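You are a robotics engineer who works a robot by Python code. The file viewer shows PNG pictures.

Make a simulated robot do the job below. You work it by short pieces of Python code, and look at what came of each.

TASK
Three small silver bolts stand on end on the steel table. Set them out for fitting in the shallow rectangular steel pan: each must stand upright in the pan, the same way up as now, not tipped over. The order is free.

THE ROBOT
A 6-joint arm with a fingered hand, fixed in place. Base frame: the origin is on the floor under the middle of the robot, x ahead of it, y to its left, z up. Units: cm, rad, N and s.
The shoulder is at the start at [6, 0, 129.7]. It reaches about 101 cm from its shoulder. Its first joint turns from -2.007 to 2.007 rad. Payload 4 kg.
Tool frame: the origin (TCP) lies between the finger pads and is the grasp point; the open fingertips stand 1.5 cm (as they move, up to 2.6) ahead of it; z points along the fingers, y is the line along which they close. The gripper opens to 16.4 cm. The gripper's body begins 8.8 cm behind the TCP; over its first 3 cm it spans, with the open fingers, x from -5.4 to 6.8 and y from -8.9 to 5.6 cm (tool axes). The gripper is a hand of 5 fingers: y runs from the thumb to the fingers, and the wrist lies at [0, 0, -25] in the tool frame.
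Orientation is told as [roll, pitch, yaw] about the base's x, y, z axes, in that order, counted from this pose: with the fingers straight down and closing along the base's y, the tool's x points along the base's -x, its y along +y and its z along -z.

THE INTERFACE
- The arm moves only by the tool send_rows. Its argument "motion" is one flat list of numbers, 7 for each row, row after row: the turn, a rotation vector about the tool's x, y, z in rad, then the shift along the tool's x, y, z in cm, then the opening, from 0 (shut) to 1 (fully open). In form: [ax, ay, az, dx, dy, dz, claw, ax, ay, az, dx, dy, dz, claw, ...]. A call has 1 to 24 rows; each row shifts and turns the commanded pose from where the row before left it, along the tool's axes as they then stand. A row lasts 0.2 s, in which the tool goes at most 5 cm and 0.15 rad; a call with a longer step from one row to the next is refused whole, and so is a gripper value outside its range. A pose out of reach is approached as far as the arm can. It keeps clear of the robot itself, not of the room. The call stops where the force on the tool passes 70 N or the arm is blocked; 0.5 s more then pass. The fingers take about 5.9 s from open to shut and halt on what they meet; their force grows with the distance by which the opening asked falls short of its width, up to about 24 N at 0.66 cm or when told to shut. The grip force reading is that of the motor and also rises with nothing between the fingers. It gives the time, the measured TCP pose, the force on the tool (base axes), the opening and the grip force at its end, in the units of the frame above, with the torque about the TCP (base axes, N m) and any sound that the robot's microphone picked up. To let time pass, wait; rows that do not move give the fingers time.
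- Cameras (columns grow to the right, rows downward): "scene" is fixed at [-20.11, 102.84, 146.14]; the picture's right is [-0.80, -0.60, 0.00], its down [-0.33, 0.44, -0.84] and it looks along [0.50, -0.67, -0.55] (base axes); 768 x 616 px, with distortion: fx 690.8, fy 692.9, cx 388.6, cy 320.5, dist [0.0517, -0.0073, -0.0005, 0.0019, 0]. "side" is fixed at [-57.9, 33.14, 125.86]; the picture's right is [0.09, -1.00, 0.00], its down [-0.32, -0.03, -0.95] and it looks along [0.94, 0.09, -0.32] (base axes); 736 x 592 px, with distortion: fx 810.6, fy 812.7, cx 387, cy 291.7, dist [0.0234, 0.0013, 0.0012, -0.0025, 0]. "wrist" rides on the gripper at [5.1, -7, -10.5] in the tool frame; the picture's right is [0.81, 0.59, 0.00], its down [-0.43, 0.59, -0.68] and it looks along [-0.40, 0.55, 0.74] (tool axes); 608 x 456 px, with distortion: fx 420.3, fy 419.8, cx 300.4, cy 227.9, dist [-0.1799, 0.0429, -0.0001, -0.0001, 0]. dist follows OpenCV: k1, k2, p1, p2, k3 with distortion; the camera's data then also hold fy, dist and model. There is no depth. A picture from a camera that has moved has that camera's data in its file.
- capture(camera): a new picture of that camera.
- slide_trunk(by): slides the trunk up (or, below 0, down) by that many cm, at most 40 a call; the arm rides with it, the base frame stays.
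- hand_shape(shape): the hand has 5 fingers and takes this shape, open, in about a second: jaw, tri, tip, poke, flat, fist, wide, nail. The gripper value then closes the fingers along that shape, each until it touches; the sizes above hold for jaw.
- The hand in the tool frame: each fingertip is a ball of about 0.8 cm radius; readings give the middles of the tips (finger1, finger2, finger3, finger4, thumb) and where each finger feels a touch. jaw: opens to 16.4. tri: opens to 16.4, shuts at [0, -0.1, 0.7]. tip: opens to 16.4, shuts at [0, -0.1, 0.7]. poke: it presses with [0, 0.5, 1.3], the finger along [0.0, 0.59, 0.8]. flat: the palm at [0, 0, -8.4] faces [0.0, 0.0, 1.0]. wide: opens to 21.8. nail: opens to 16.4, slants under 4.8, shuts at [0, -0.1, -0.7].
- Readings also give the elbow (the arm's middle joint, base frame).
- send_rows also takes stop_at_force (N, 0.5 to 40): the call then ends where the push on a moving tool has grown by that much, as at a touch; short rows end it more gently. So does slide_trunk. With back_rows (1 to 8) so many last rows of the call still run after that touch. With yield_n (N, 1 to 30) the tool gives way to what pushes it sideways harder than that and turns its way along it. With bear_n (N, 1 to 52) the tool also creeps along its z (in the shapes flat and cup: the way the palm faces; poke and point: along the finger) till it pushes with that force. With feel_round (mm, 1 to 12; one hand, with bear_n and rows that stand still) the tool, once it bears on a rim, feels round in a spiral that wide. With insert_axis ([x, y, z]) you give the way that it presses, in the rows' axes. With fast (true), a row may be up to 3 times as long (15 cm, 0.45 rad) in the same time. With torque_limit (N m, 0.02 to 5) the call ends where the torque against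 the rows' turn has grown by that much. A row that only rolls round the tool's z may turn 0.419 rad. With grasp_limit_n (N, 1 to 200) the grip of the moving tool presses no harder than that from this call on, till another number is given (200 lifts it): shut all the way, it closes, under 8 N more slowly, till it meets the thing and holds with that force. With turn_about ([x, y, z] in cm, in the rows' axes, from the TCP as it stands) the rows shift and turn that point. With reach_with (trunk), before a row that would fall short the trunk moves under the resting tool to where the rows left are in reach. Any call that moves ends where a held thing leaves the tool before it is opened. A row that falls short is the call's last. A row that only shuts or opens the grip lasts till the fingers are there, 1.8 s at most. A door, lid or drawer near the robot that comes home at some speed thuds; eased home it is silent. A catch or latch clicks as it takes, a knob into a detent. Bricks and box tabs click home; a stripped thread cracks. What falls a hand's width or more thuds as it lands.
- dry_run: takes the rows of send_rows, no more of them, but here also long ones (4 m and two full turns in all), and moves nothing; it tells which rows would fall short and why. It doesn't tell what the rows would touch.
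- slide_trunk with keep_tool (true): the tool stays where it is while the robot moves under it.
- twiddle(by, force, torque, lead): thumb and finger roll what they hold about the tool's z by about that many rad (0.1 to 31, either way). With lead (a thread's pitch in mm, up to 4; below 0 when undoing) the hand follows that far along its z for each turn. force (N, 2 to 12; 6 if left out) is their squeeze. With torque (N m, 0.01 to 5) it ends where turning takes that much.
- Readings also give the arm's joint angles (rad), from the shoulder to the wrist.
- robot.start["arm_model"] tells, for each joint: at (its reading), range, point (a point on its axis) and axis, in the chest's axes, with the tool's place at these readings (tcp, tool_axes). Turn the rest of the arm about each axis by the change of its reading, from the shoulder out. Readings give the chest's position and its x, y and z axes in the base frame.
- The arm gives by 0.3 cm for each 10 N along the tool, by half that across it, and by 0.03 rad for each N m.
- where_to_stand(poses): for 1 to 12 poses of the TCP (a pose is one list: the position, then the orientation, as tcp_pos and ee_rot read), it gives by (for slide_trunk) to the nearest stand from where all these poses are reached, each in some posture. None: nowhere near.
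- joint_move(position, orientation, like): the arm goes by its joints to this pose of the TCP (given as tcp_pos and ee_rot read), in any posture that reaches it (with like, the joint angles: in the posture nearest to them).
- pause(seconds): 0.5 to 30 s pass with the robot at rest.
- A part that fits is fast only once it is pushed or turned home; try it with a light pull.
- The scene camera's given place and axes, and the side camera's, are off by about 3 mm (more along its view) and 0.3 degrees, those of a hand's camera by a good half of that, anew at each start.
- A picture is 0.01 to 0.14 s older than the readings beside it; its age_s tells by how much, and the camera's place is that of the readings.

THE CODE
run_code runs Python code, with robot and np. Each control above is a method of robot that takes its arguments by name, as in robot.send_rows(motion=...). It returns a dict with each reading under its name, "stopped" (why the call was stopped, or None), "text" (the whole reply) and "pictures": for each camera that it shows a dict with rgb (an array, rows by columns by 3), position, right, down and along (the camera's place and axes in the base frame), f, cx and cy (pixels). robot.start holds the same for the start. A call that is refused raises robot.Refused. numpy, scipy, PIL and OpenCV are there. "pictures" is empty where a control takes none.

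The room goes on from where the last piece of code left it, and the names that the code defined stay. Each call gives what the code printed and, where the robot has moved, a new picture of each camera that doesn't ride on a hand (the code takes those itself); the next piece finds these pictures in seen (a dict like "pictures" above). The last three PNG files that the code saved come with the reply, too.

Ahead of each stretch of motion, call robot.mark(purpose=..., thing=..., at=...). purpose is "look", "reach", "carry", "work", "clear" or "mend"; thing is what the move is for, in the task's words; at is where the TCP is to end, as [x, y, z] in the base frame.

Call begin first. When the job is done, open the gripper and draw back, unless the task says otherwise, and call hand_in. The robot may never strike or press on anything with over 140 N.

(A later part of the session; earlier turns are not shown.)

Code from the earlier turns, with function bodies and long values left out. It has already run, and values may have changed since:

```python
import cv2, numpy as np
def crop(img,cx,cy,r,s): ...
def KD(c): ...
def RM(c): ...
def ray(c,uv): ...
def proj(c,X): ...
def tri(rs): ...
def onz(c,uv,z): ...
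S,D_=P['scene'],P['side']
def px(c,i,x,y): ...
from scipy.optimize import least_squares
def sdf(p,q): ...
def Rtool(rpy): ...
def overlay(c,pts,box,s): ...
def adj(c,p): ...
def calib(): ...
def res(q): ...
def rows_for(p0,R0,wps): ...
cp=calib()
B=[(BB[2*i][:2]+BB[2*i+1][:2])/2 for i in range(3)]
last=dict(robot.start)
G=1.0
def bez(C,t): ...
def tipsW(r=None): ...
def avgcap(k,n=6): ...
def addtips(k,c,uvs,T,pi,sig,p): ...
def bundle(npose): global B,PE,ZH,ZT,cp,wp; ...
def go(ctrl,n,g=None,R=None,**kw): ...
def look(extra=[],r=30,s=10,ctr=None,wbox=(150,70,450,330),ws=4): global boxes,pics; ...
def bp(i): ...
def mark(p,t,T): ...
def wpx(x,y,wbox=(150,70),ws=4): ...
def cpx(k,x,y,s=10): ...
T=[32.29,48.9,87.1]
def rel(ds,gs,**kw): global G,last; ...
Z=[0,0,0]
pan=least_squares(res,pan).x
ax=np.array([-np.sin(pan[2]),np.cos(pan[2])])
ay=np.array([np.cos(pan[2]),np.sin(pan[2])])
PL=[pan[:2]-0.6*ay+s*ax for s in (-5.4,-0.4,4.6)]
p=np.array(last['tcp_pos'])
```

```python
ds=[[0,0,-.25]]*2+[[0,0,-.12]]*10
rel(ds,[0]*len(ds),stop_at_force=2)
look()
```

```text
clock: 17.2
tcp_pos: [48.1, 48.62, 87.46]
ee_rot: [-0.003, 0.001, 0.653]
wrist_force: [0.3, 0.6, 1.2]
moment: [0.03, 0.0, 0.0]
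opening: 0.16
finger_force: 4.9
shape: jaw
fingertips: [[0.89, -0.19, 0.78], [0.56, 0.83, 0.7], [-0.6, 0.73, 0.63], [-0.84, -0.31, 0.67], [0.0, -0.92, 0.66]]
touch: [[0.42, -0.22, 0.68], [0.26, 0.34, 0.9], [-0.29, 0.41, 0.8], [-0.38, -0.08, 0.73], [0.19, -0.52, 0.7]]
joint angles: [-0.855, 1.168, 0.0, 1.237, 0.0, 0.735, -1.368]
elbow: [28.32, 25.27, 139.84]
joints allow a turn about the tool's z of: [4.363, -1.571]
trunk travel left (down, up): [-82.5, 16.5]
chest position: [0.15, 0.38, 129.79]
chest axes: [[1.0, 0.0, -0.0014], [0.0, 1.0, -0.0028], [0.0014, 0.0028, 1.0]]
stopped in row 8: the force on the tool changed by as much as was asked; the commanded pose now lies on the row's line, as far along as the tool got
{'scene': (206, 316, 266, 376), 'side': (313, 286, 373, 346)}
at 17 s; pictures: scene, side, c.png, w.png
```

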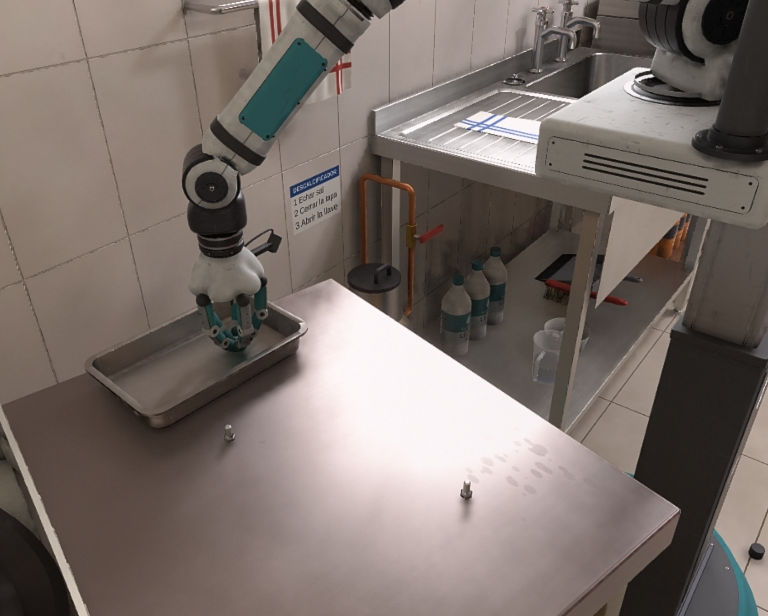

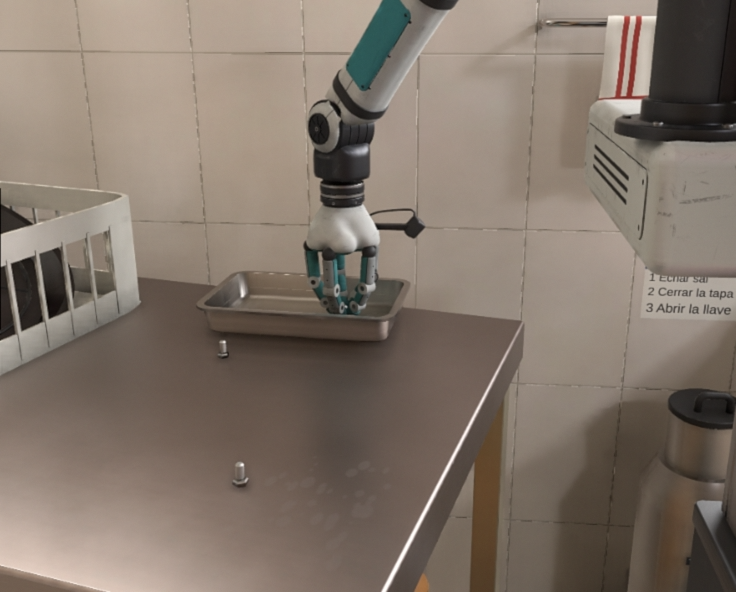

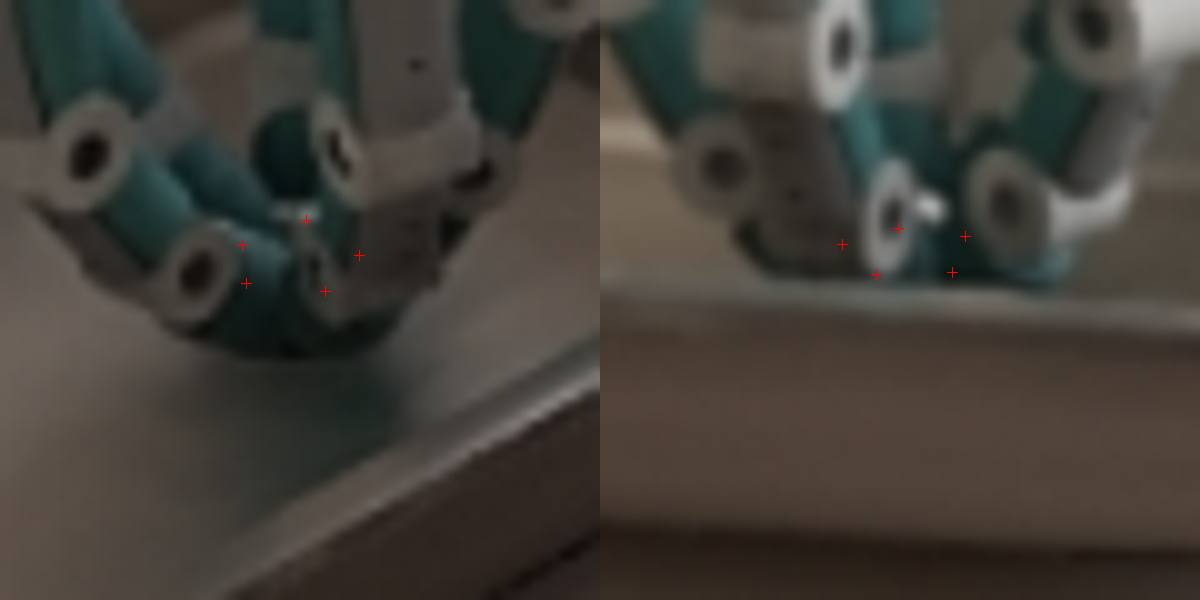

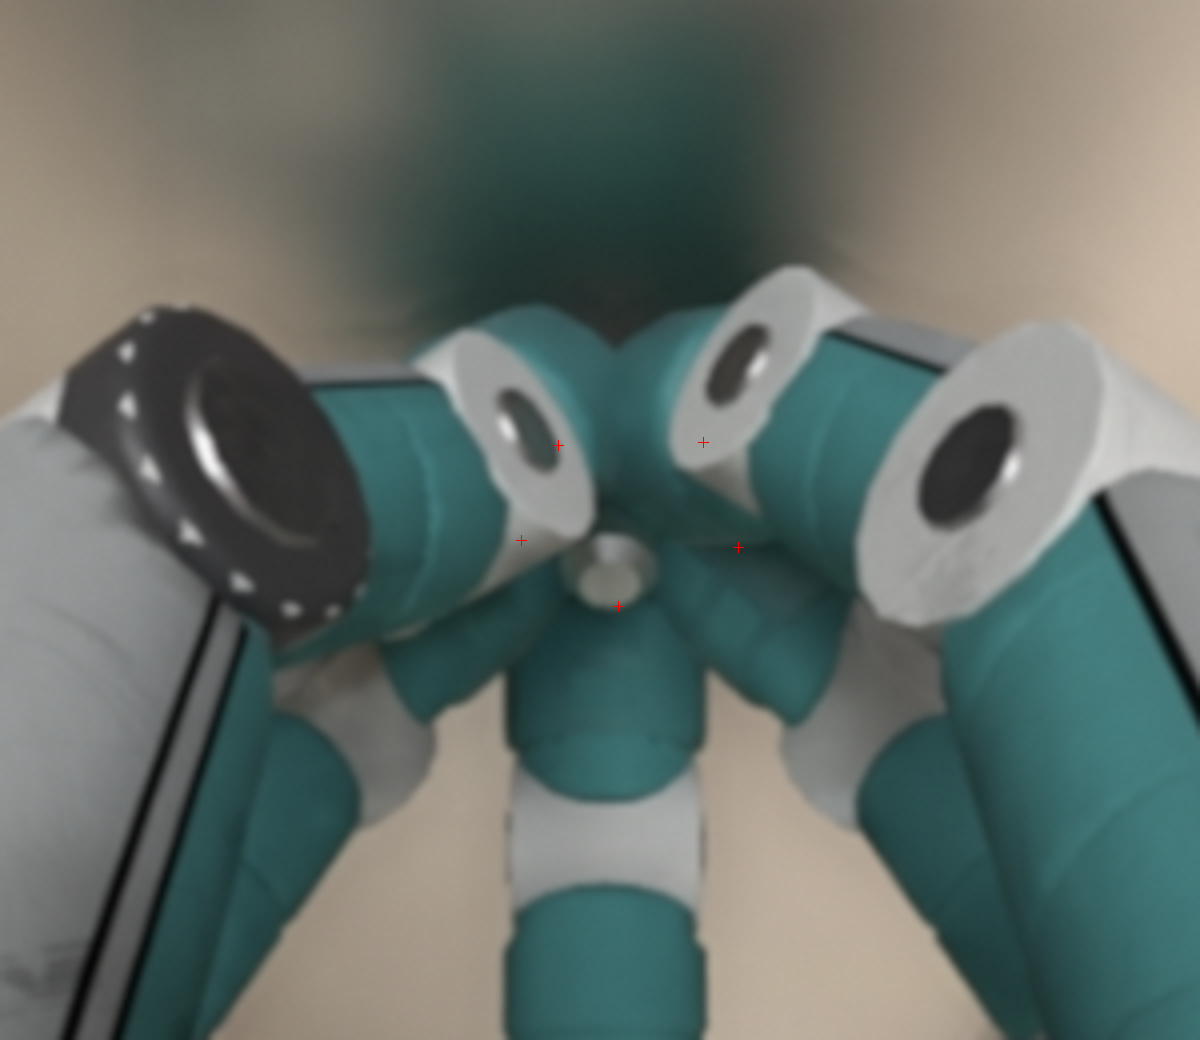

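```python
p=np.array(last['tcp_pos'])
mark('clear','first silver bolt',[p[0],p[1],p[2]])
rel([Z,Z],[0.09,0.16])
look()
```

```text
clock: 18.9
tcp_pos: [48.26, 48.48, 87.41]
ee_rot: [-0.003, 0.001, 0.653]
wrist_force: [0.6, -0.4, 0.3]
mean force: [0.31, -0.07, 0.46]
moment: [-0.02, 0.01, 0.01]
opening: 2.51
finger_force: 0.0
shape: jaw
fingertips: [[1.96, -0.56, 0.6], [1.15, 1.72, 0.68], [-1.16, 1.67, 0.63], [-1.82, -0.67, 0.55], [0.02, -2.15, 0.63]]
joint angles: [-0.853, 1.168, 0.0, 1.237, 0.0, 0.735, -1.368]
elbow: [28.32, 25.27, 139.84]
joints allow a turn about the tool's z of: [4.363, -1.571]
trunk travel left (down, up): [-82.5, 16.5]
chest position: [0.15, 0.39, 129.79]
chest axes: [[1.0, 0.0, -0.0014], [0.0, 1.0, -0.0029], [0.0014, 0.0029, 1.0]]
{'scene': (206, 315, 266, 375), 'side': (315, 286, 375, 346)}
at 19 s; pictures: scene, side, c.png, w.png
```

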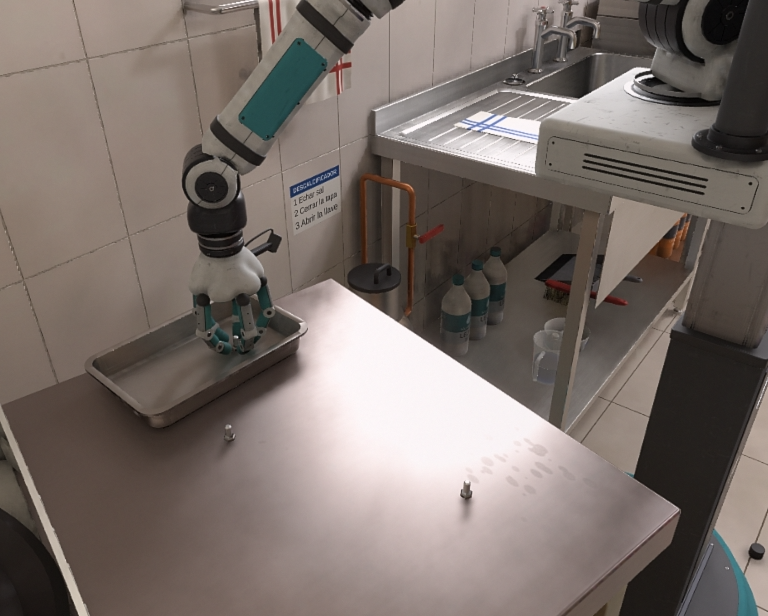

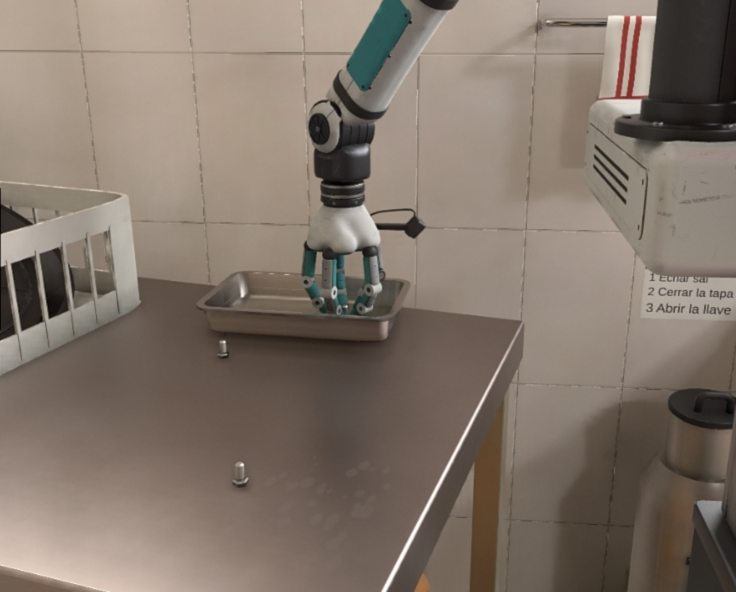

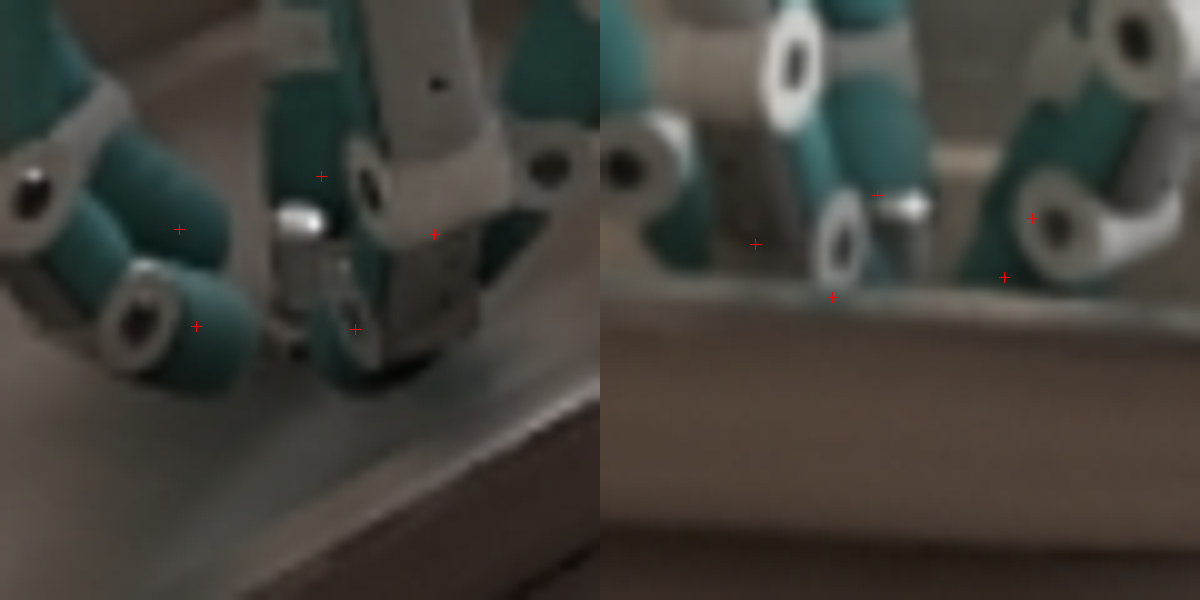

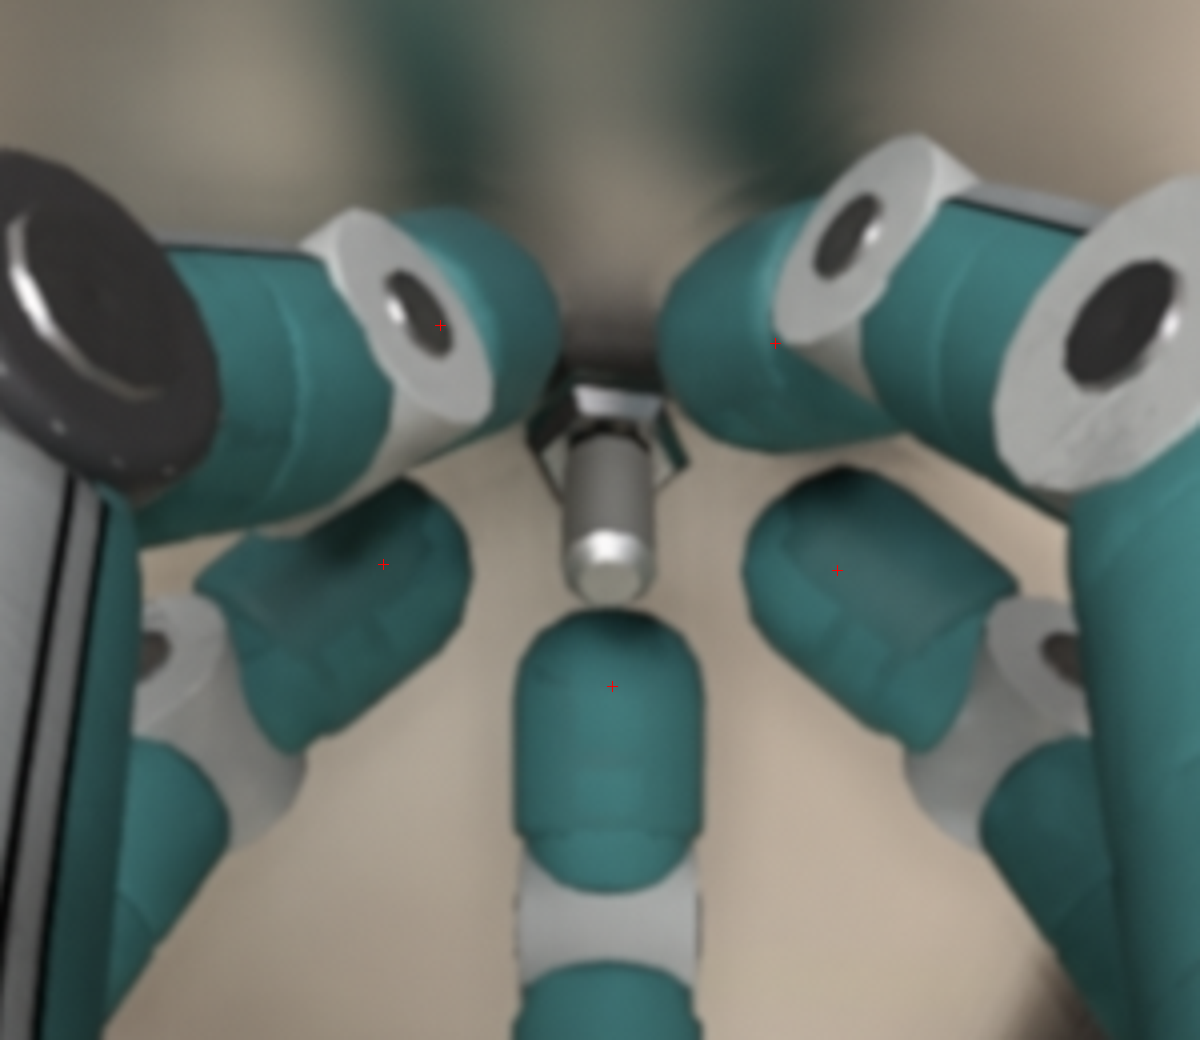

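```python
def hop(T,n,g,up=2.2,top=97,down=0.0,**kw):
    global last,G
    p0=np.array(last['tcp_pos']);R0=Rtool(last['ee_rot']);T=np.array(T,float)
    a=p0+[0,0,up]; b=T+[0,0,down]
    pts=np.array([p0]+[bez([a,[a[0],a[1],top],[b[0],b[1],top],b],t) for t in np.linspace(0,1,400)]+[T])
    seg=np.linalg.norm(np.diff(pts,axis=0),axis=1); s=np.r_[0,np.cumsum(seg)]
    w=[]
    for k in range(1,n+1):
        t=k/n; e=0.5*(3*t*t-2*t**3)+0.5*(10*t**3-15*t**4+6*t**5)
        w.append(([np.interp(e*s[-1],s,pts[:,j]) for j in range(3)],R0,g))
    last=robot.send_rows(motion=rows_for(p0,R0,w),**kw); G=g; print(last['text'])
# wrist camera in the tool frame, tied to where the held bolt's end showed
Rt=Rtool(last['ee_rot']); WT=dict(pics['wrist'])
WT['position']=np.array([5.1,-7,-10.5])
for k in ('right','down','along'): WT[k]=Rt.T@pics['wrist'][k]
WT=adj(WT,wp)
off=onz(WT,wpx(609,582),-0.2); print('offset',off)
def bolt_rel(x,y):
    q=onz(WT,wpx(x,y),last['tcp_pos'][2]-87.2); q[:2]-=off[:2]
    return Rtool(last['ee_rot'])@q
mark('reach','second silver bolt',[*B[2],87.0])
hop([*B[2],89.4],22,0.16)
look(bp(2))
```

```text
offset [ 0.062 -0.145 -0.2  ]
clock: 24.2
tcp_pos: [5.81, 52.48, 89.69]
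ee_rot: [-0.003, 0.0, 0.653]
wrist_force: [0.4, -0.4, 0.2]
moment: [0.02, 0.02, 0.0]
opening: 2.52
finger_force: 0.0
shape: jaw
fingertips: [[1.96, -0.56, 0.6], [1.15, 1.72, 0.68], [-1.16, 1.67, 0.63], [-1.99, -0.7, 0.65], [0.02, -2.15, 0.63]]
joint angles: [-1.573, 0.892, 0.0, 1.765, -0.002, 0.483, -0.649]
elbow: [5.99, 29.93, 148.97]
joints allow a turn about the tool's z of: [3.665, -2.269]
trunk travel left (down, up): [-82.5, 16.5]
chest position: [-0.09, 0.42, 129.75]
chest axes: [[1.0, 0.0, 0.0003], [0.0, 1.0, -0.0031], [-0.0003, 0.0031, 1.0]]
{'scene': (438, 447, 498, 507), 'side': (206, 425, 266, 485)}
at 24 s; pictures: scene, side, c.png, w.png
```

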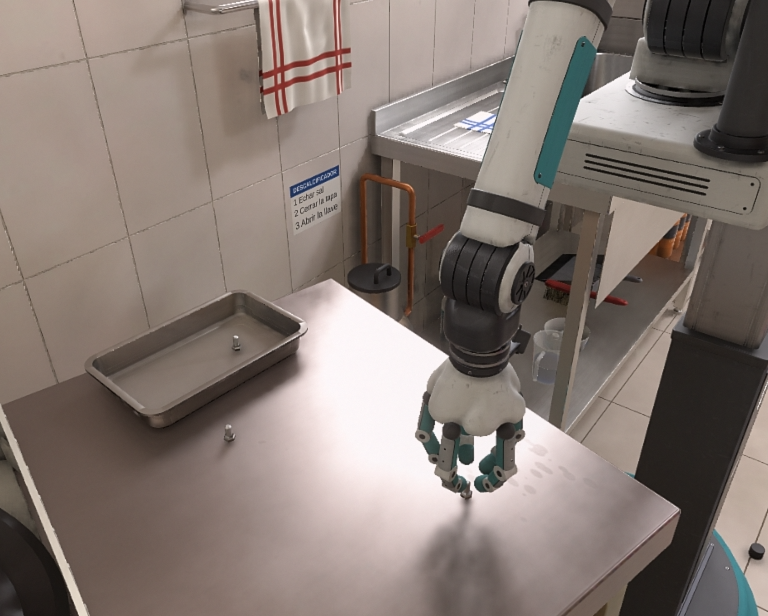

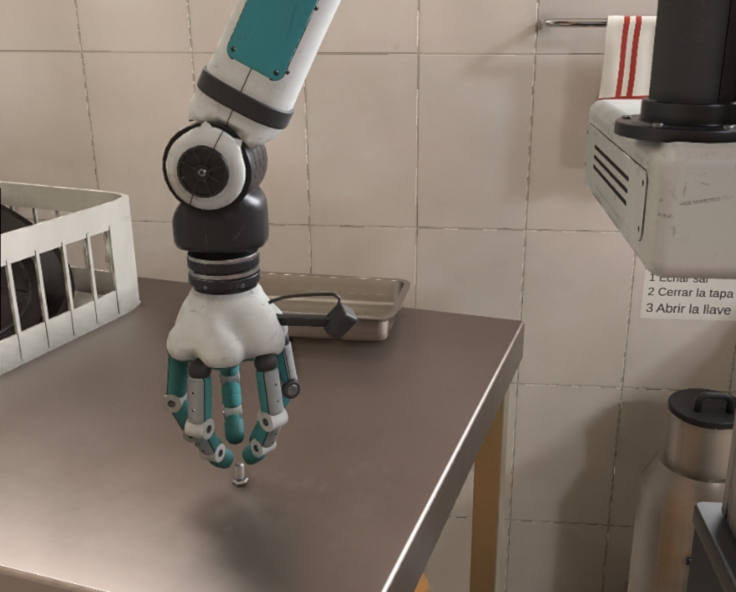

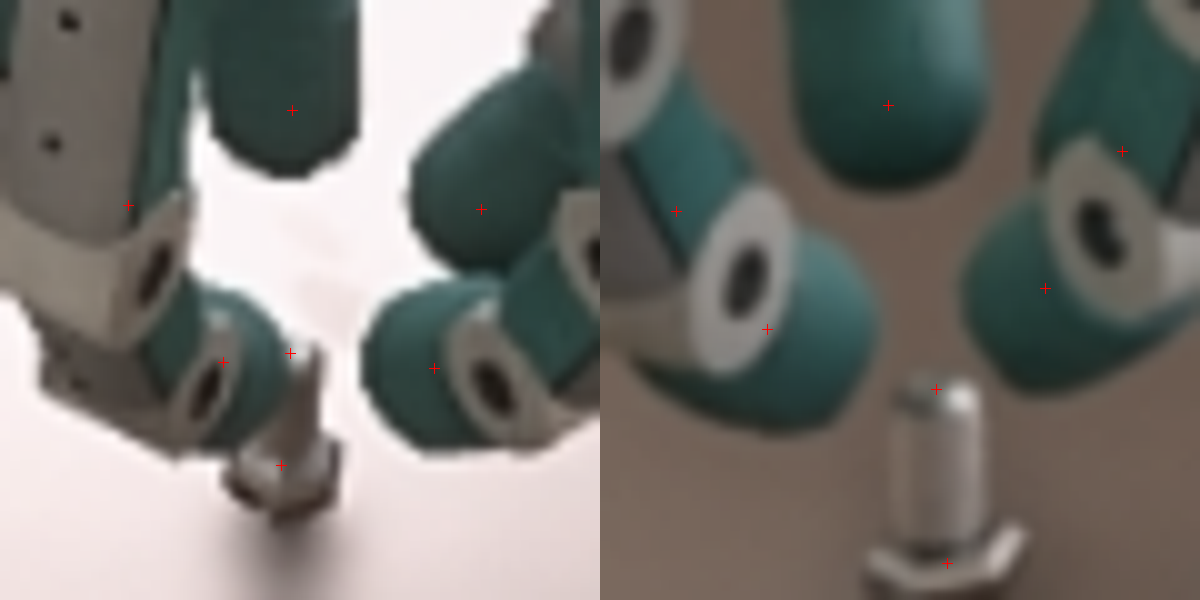

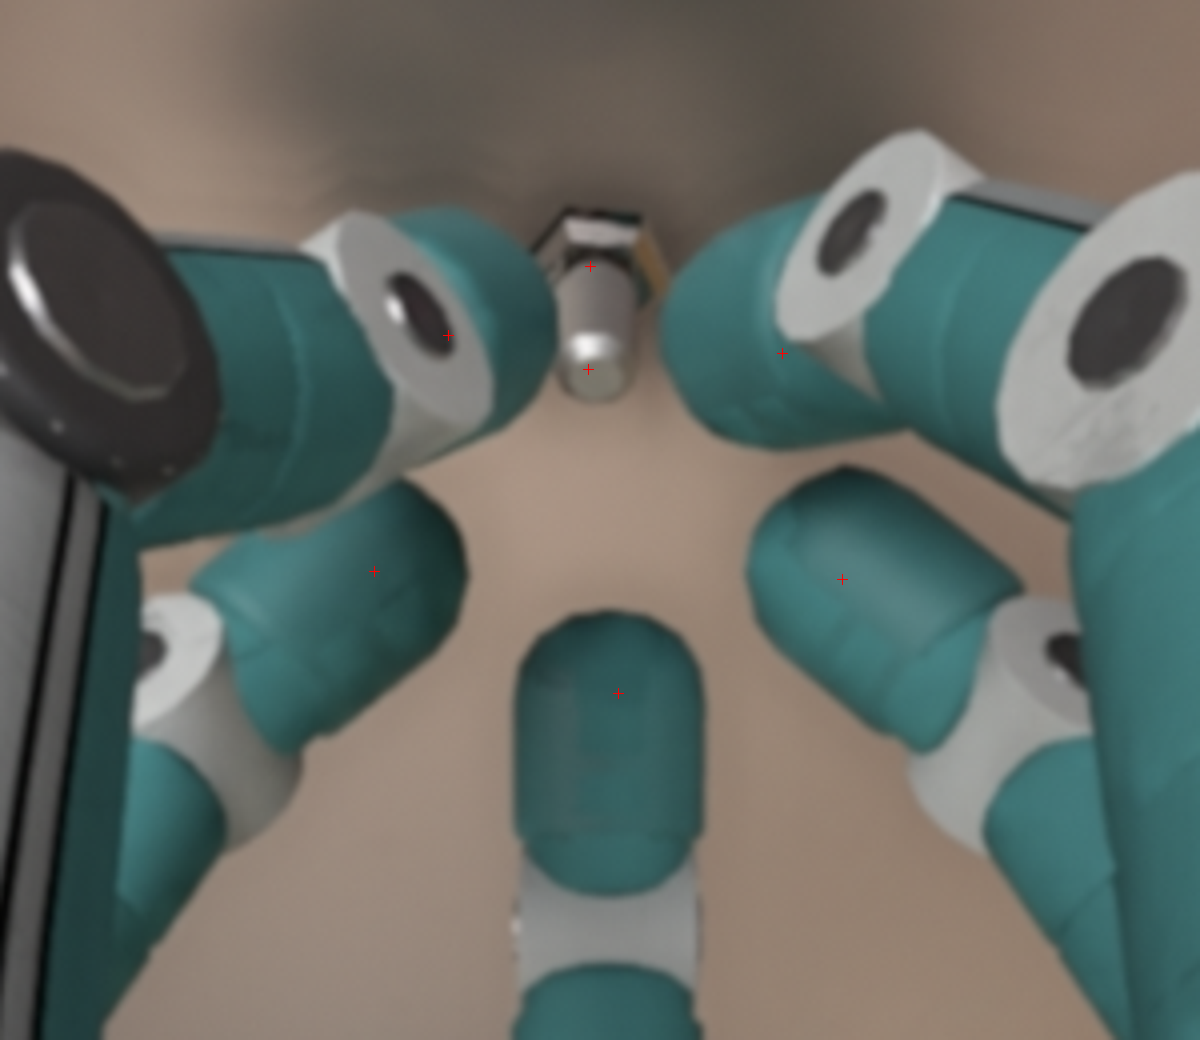

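```python
d=bolt_rel(595,381); print(d, B[2]-last['tcp_pos'][:2])
assert np.linalg.norm(d[:2])<0.6
def descend(dxy,z=87.0):
    dz=z-last['tcp_pos'][2]
    f=[.12,.18,.18,.18,.18,.16]; h=[.4,.4,.2,0,0,0]
    rel([[dxy[0]*b,dxy[1]*b,dz*a] for a,b in zip(f,h)],[0.13]*6,stop_at_force=5)
descend(0.7*d[:2]+0.3*(B[2]-last['tcp_pos'][:2]))
look(bp(2),ctr=[*B[2],86.5])
```

```text
[ 0.123 -0.056 -2.49 ] [ 0.234 -0.162]
clock: 25.9
tcp_pos: [6.0, 52.41, 87.09]
ee_rot: [-0.003, 0.0, 0.653]
wrist_force: [-0.9, -1.4, -0.6]
moment: [0.01, -0.01, -0.02]
opening: 2.12
finger_force: 0.0
shape: jaw
fingertips: [[1.79, -0.62, 0.58], [1.1, 1.54, 0.77], [-1.25, 1.57, 0.58], [-1.83, -0.56, 0.77], [0.0, -1.91, 0.72]]
joint angles: [-1.569, 0.955, 0.0, 1.738, -0.002, 0.449, -0.653]
elbow: [6.16, 30.96, 146.77]
joints allow a turn about the tool's z of: [3.665, -2.269]
trunk travel left (down, up): [-82.5, 16.5]
chest position: [-0.09, 0.42, 129.75]
chest axes: [[1.0, 0.0, 0.0003], [0.0, 1.0, -0.0032], [-0.0003, 0.0032, 1.0]]
{'scene': (436, 456, 496, 516), 'side': (210, 440, 270, 500)}
at 26 s; pictures: scene, side, c.png, w.png
```

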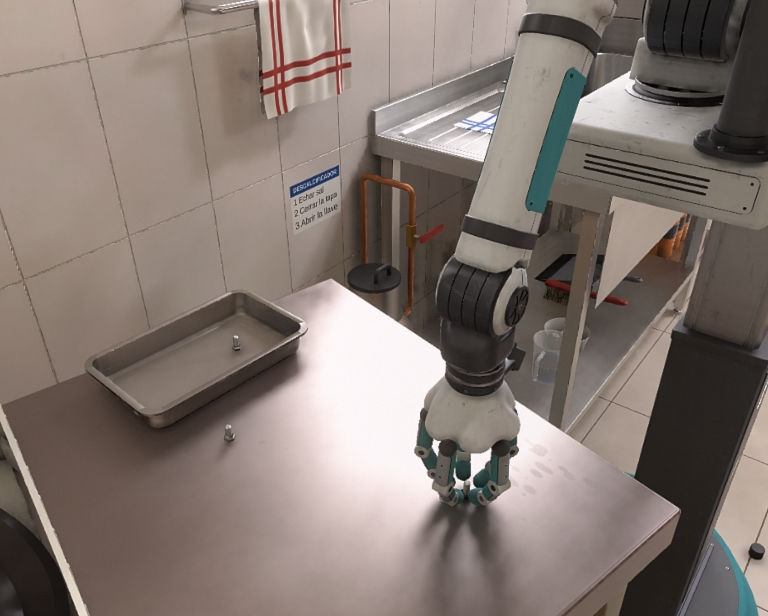

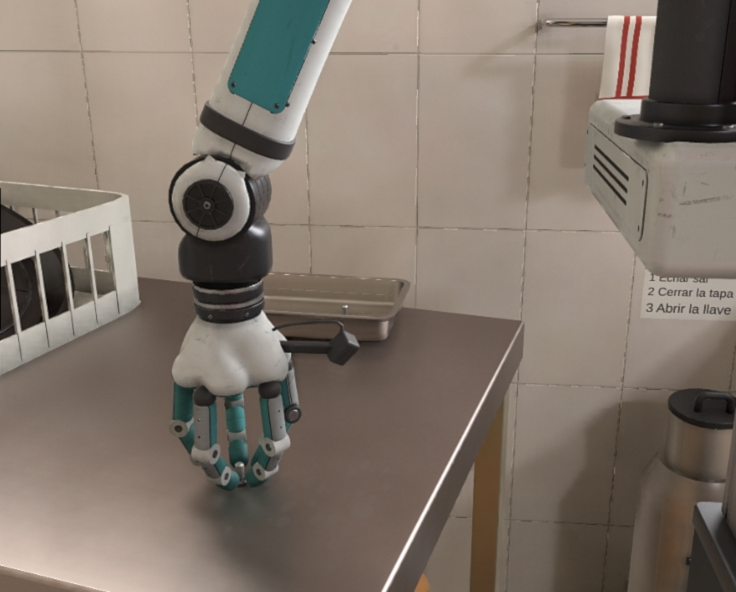

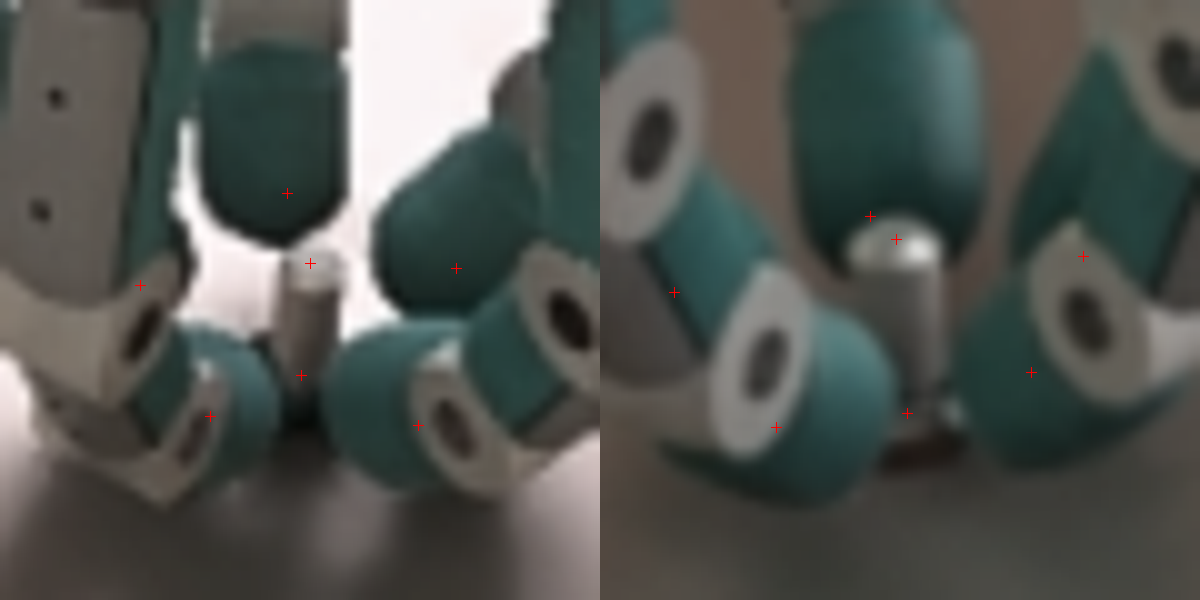

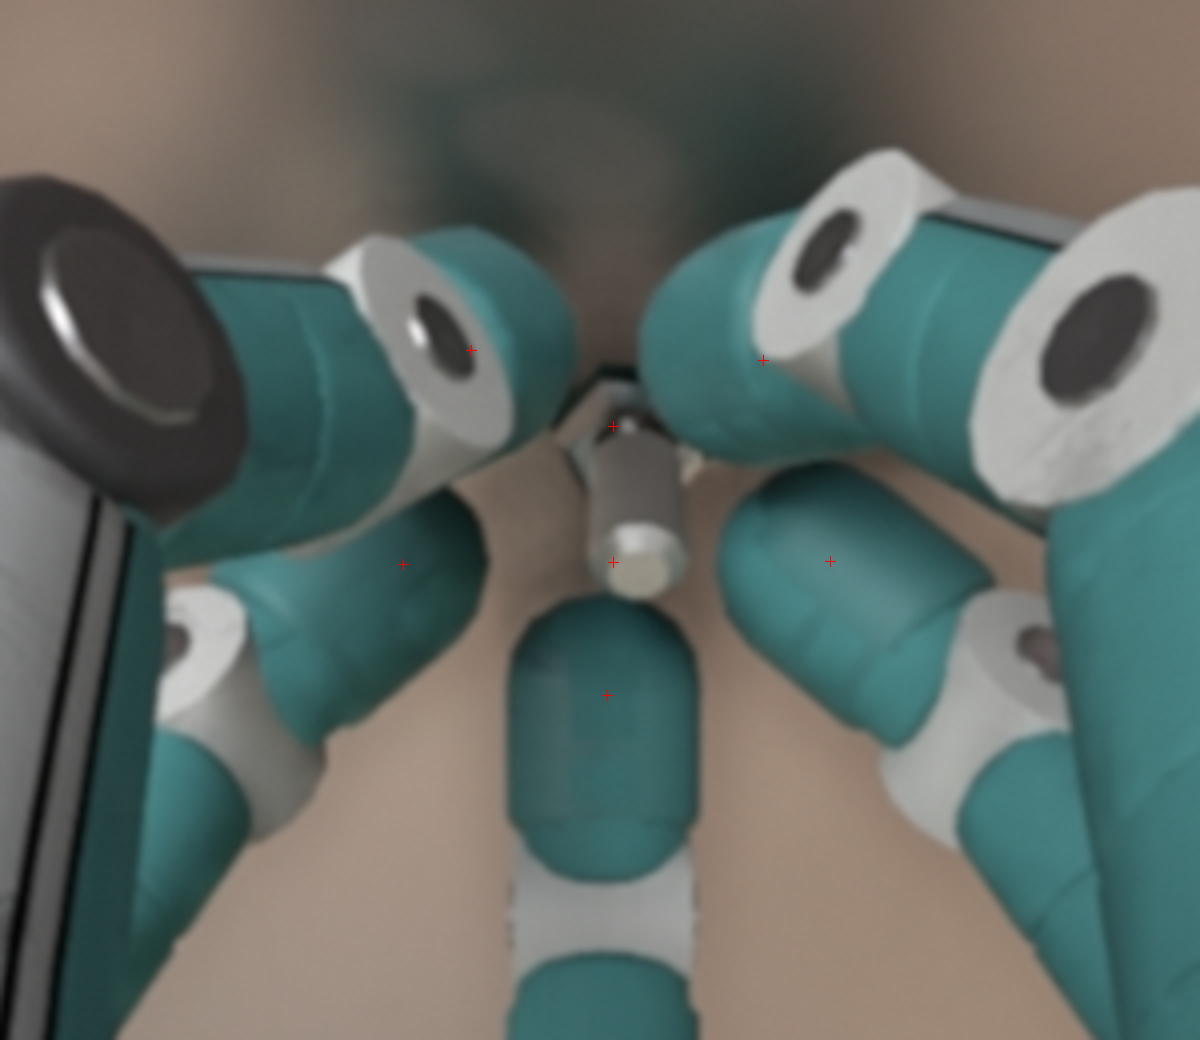

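```python
d=bolt_rel(638,574); print(d)
rel([[-0.18,0,-0.05],Z,Z,Z],[0.13,0,0,0],grasp_limit_n=6)
look(bp(2),ctr=[*B[2],86.5])
```

```text
[-0.228 -0.01   0.11 ]
clock: 28.3
tcp_pos: [5.9, 52.53, 87.23]
ee_rot: [-0.002, -0.001, 0.651]
wrist_force: [1.9, 0.2, 5.0]
mean force: [0.48, -0.15, 4.34]
moment: [-0.02, -0.02, -0.01]
opening: 0.12
finger_force: 6.2
shape: jaw
fingertips: [[0.89, -0.32, 0.9], [0.72, 0.94, 0.73], [-0.62, 0.86, 0.75], [-0.86, -0.21, 1.02], [0.04, -0.91, 0.6]]
touch: [[0.54, -0.05, 1.05], [0.32, 0.45, 0.67], [-0.21, 0.33, 0.69], [-0.43, 0.04, 1.14], [0.04, -0.38, 0.61]]
joint angles: [-1.571, 0.953, 0.0, 1.737, -0.003, 0.45, -0.648]
elbow: [5.87, 30.81, 147.13]
joints allow a turn about the tool's z of: [3.665, -2.269]
trunk travel left (down, up): [-82.5, 16.5]
chest position: [-0.08, 0.38, 129.75]
chest axes: [[1.0, -0.0001, 0.0003], [0.0001, 1.0, -0.0028], [-0.0003, 0.0028, 1.0]]
{'scene': (436, 456, 496, 516), 'side': (210, 440, 270, 500)}
at 28 s; pictures: scene, side, c.png, w.png
```

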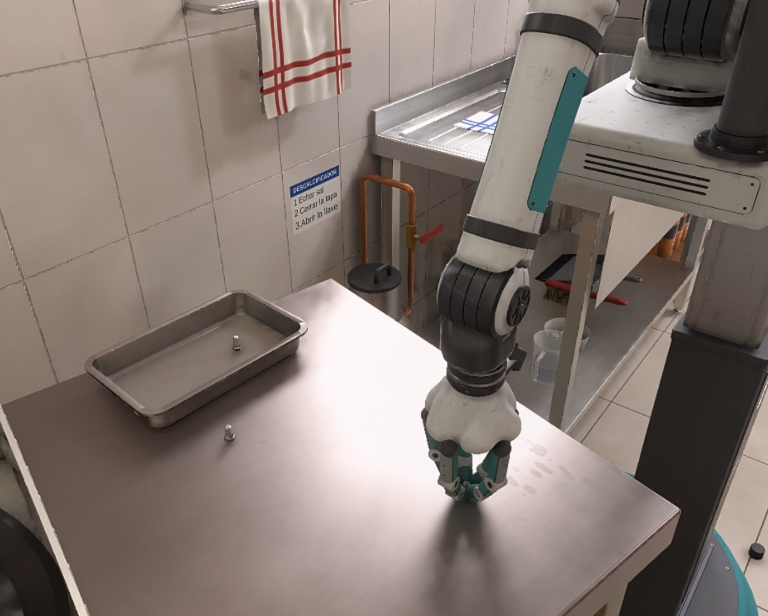

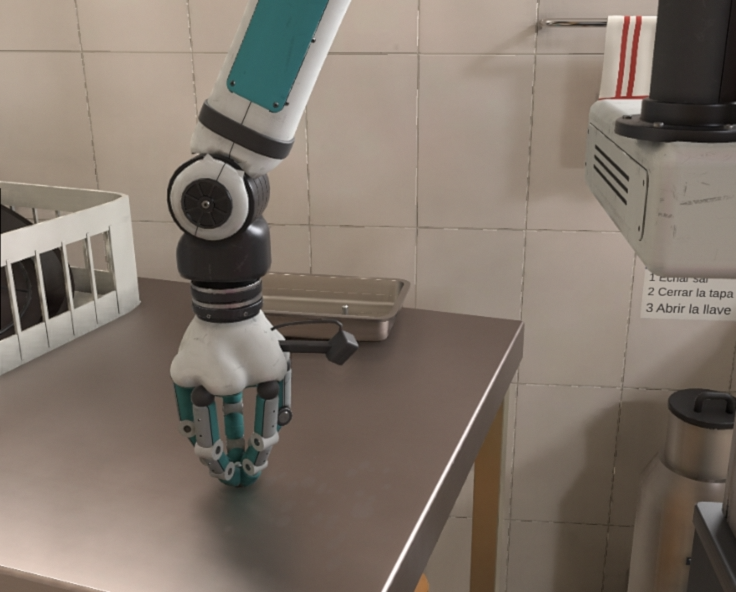

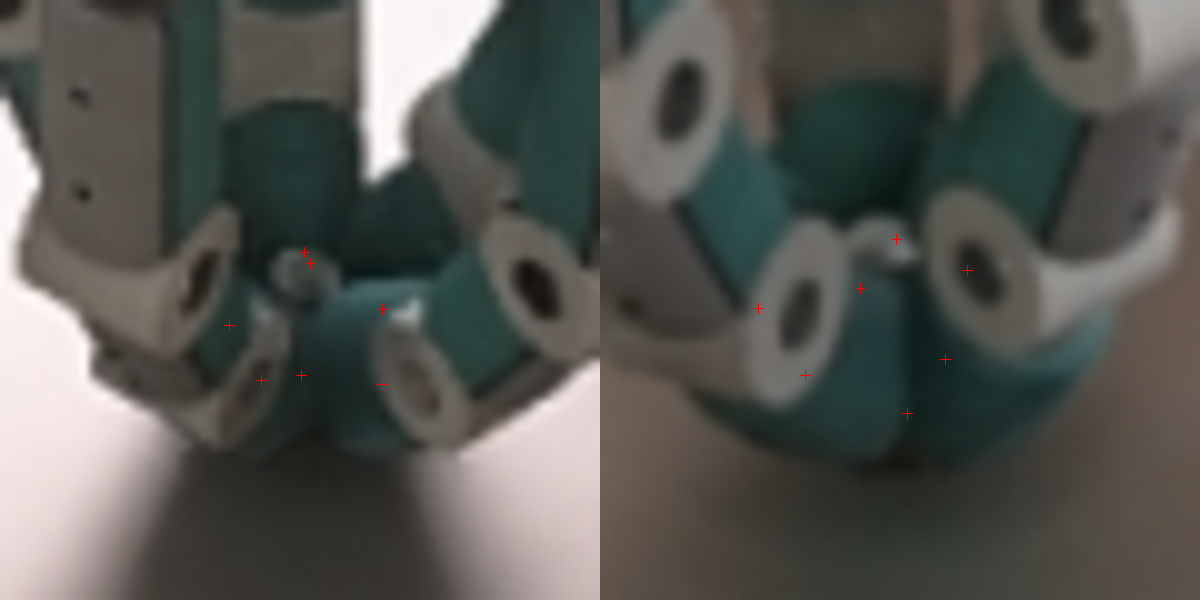

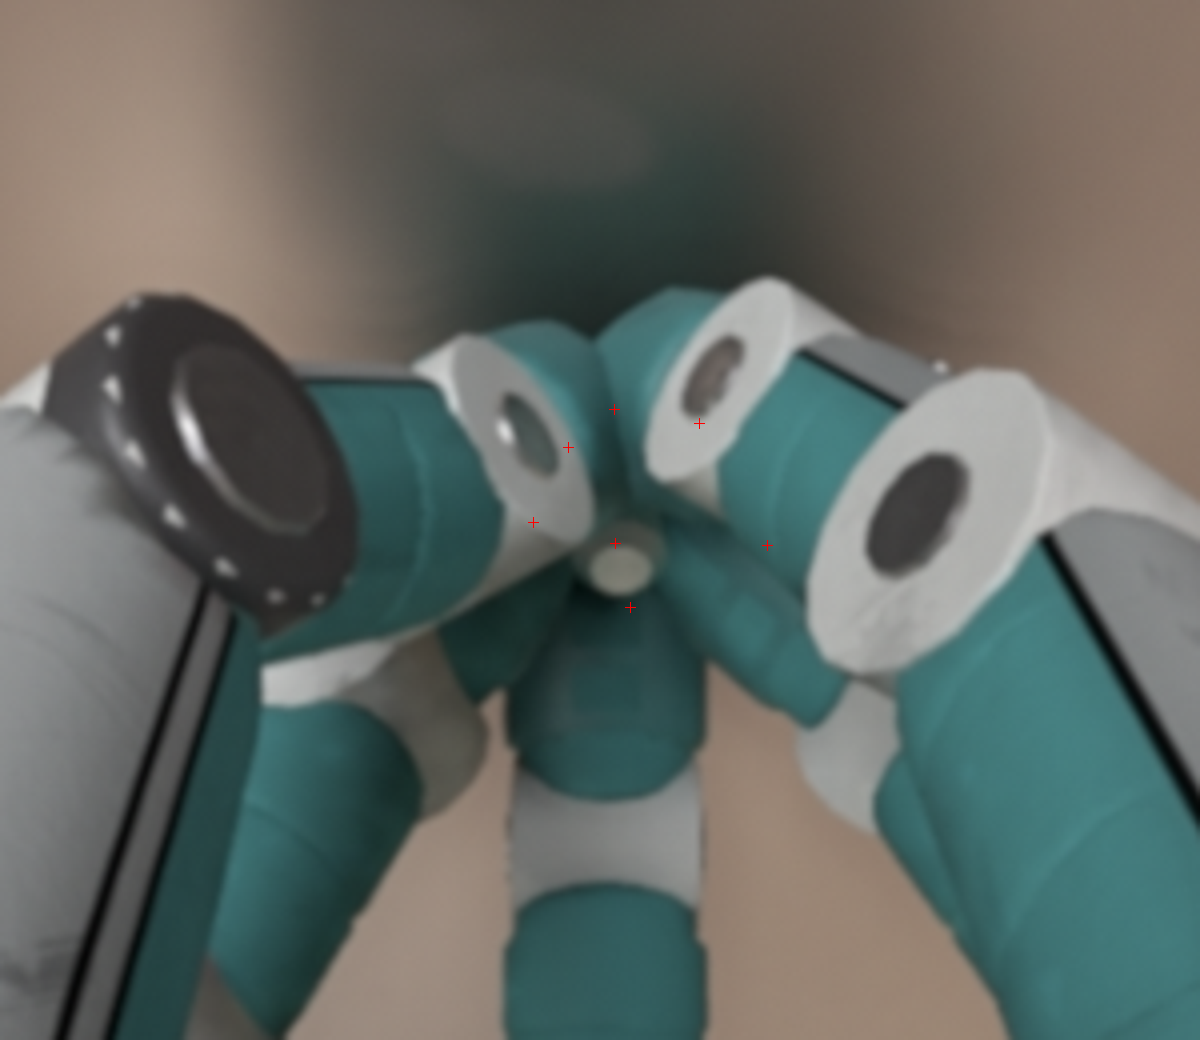

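```python
mark('carry','second silver bolt',[*PL[1],87.4])
hop([PL[1][0]-0.1,PL[1][1]+0.2,89.0],24,0,up=1.0,top=99,down=2.0)
look()
```

```text
clock: 34.0
tcp_pos: [48.59, 53.63, 88.53]
ee_rot: [-0.002, 0.002, 0.653]
wrist_force: [-0.2, 0.6, 0.3]
moment: [-0.02, -0.04, 0.01]
opening: 0.11
finger_force: 5.3
shape: jaw
fingertips: [[0.89, -0.32, 0.9], [0.58, 0.8, 0.67], [-0.62, 0.86, 0.75], [-0.97, -0.05, 0.99], [0.04, -0.91, 0.6]]
touch: [[0.51, -0.11, 1.07], [0.23, 0.3, 0.65], [-0.18, 0.29, 0.77], [-0.33, -0.23, 0.86], [-0.2, -0.37, 0.74]]
joint angles: [-0.899, 1.25, 0.0, 1.028, 0.0, 0.862, -1.325]
elbow: [27.56, 27.36, 137.08]
joints allow a turn about the tool's z of: [4.189, -1.571]
trunk travel left (down, up): [-82.5, 16.5]
chest position: [0.11, 0.42, 129.77]
chest axes: [[1.0, 0.0, -0.0014], [0.0, 1.0, -0.0031], [0.0014, 0.0031, 1.0]]
{'scene': (176, 325, 236, 385), 'side': (279, 277, 339, 337)}
at 34 s; pictures: scene, side, c.png, w.png
```

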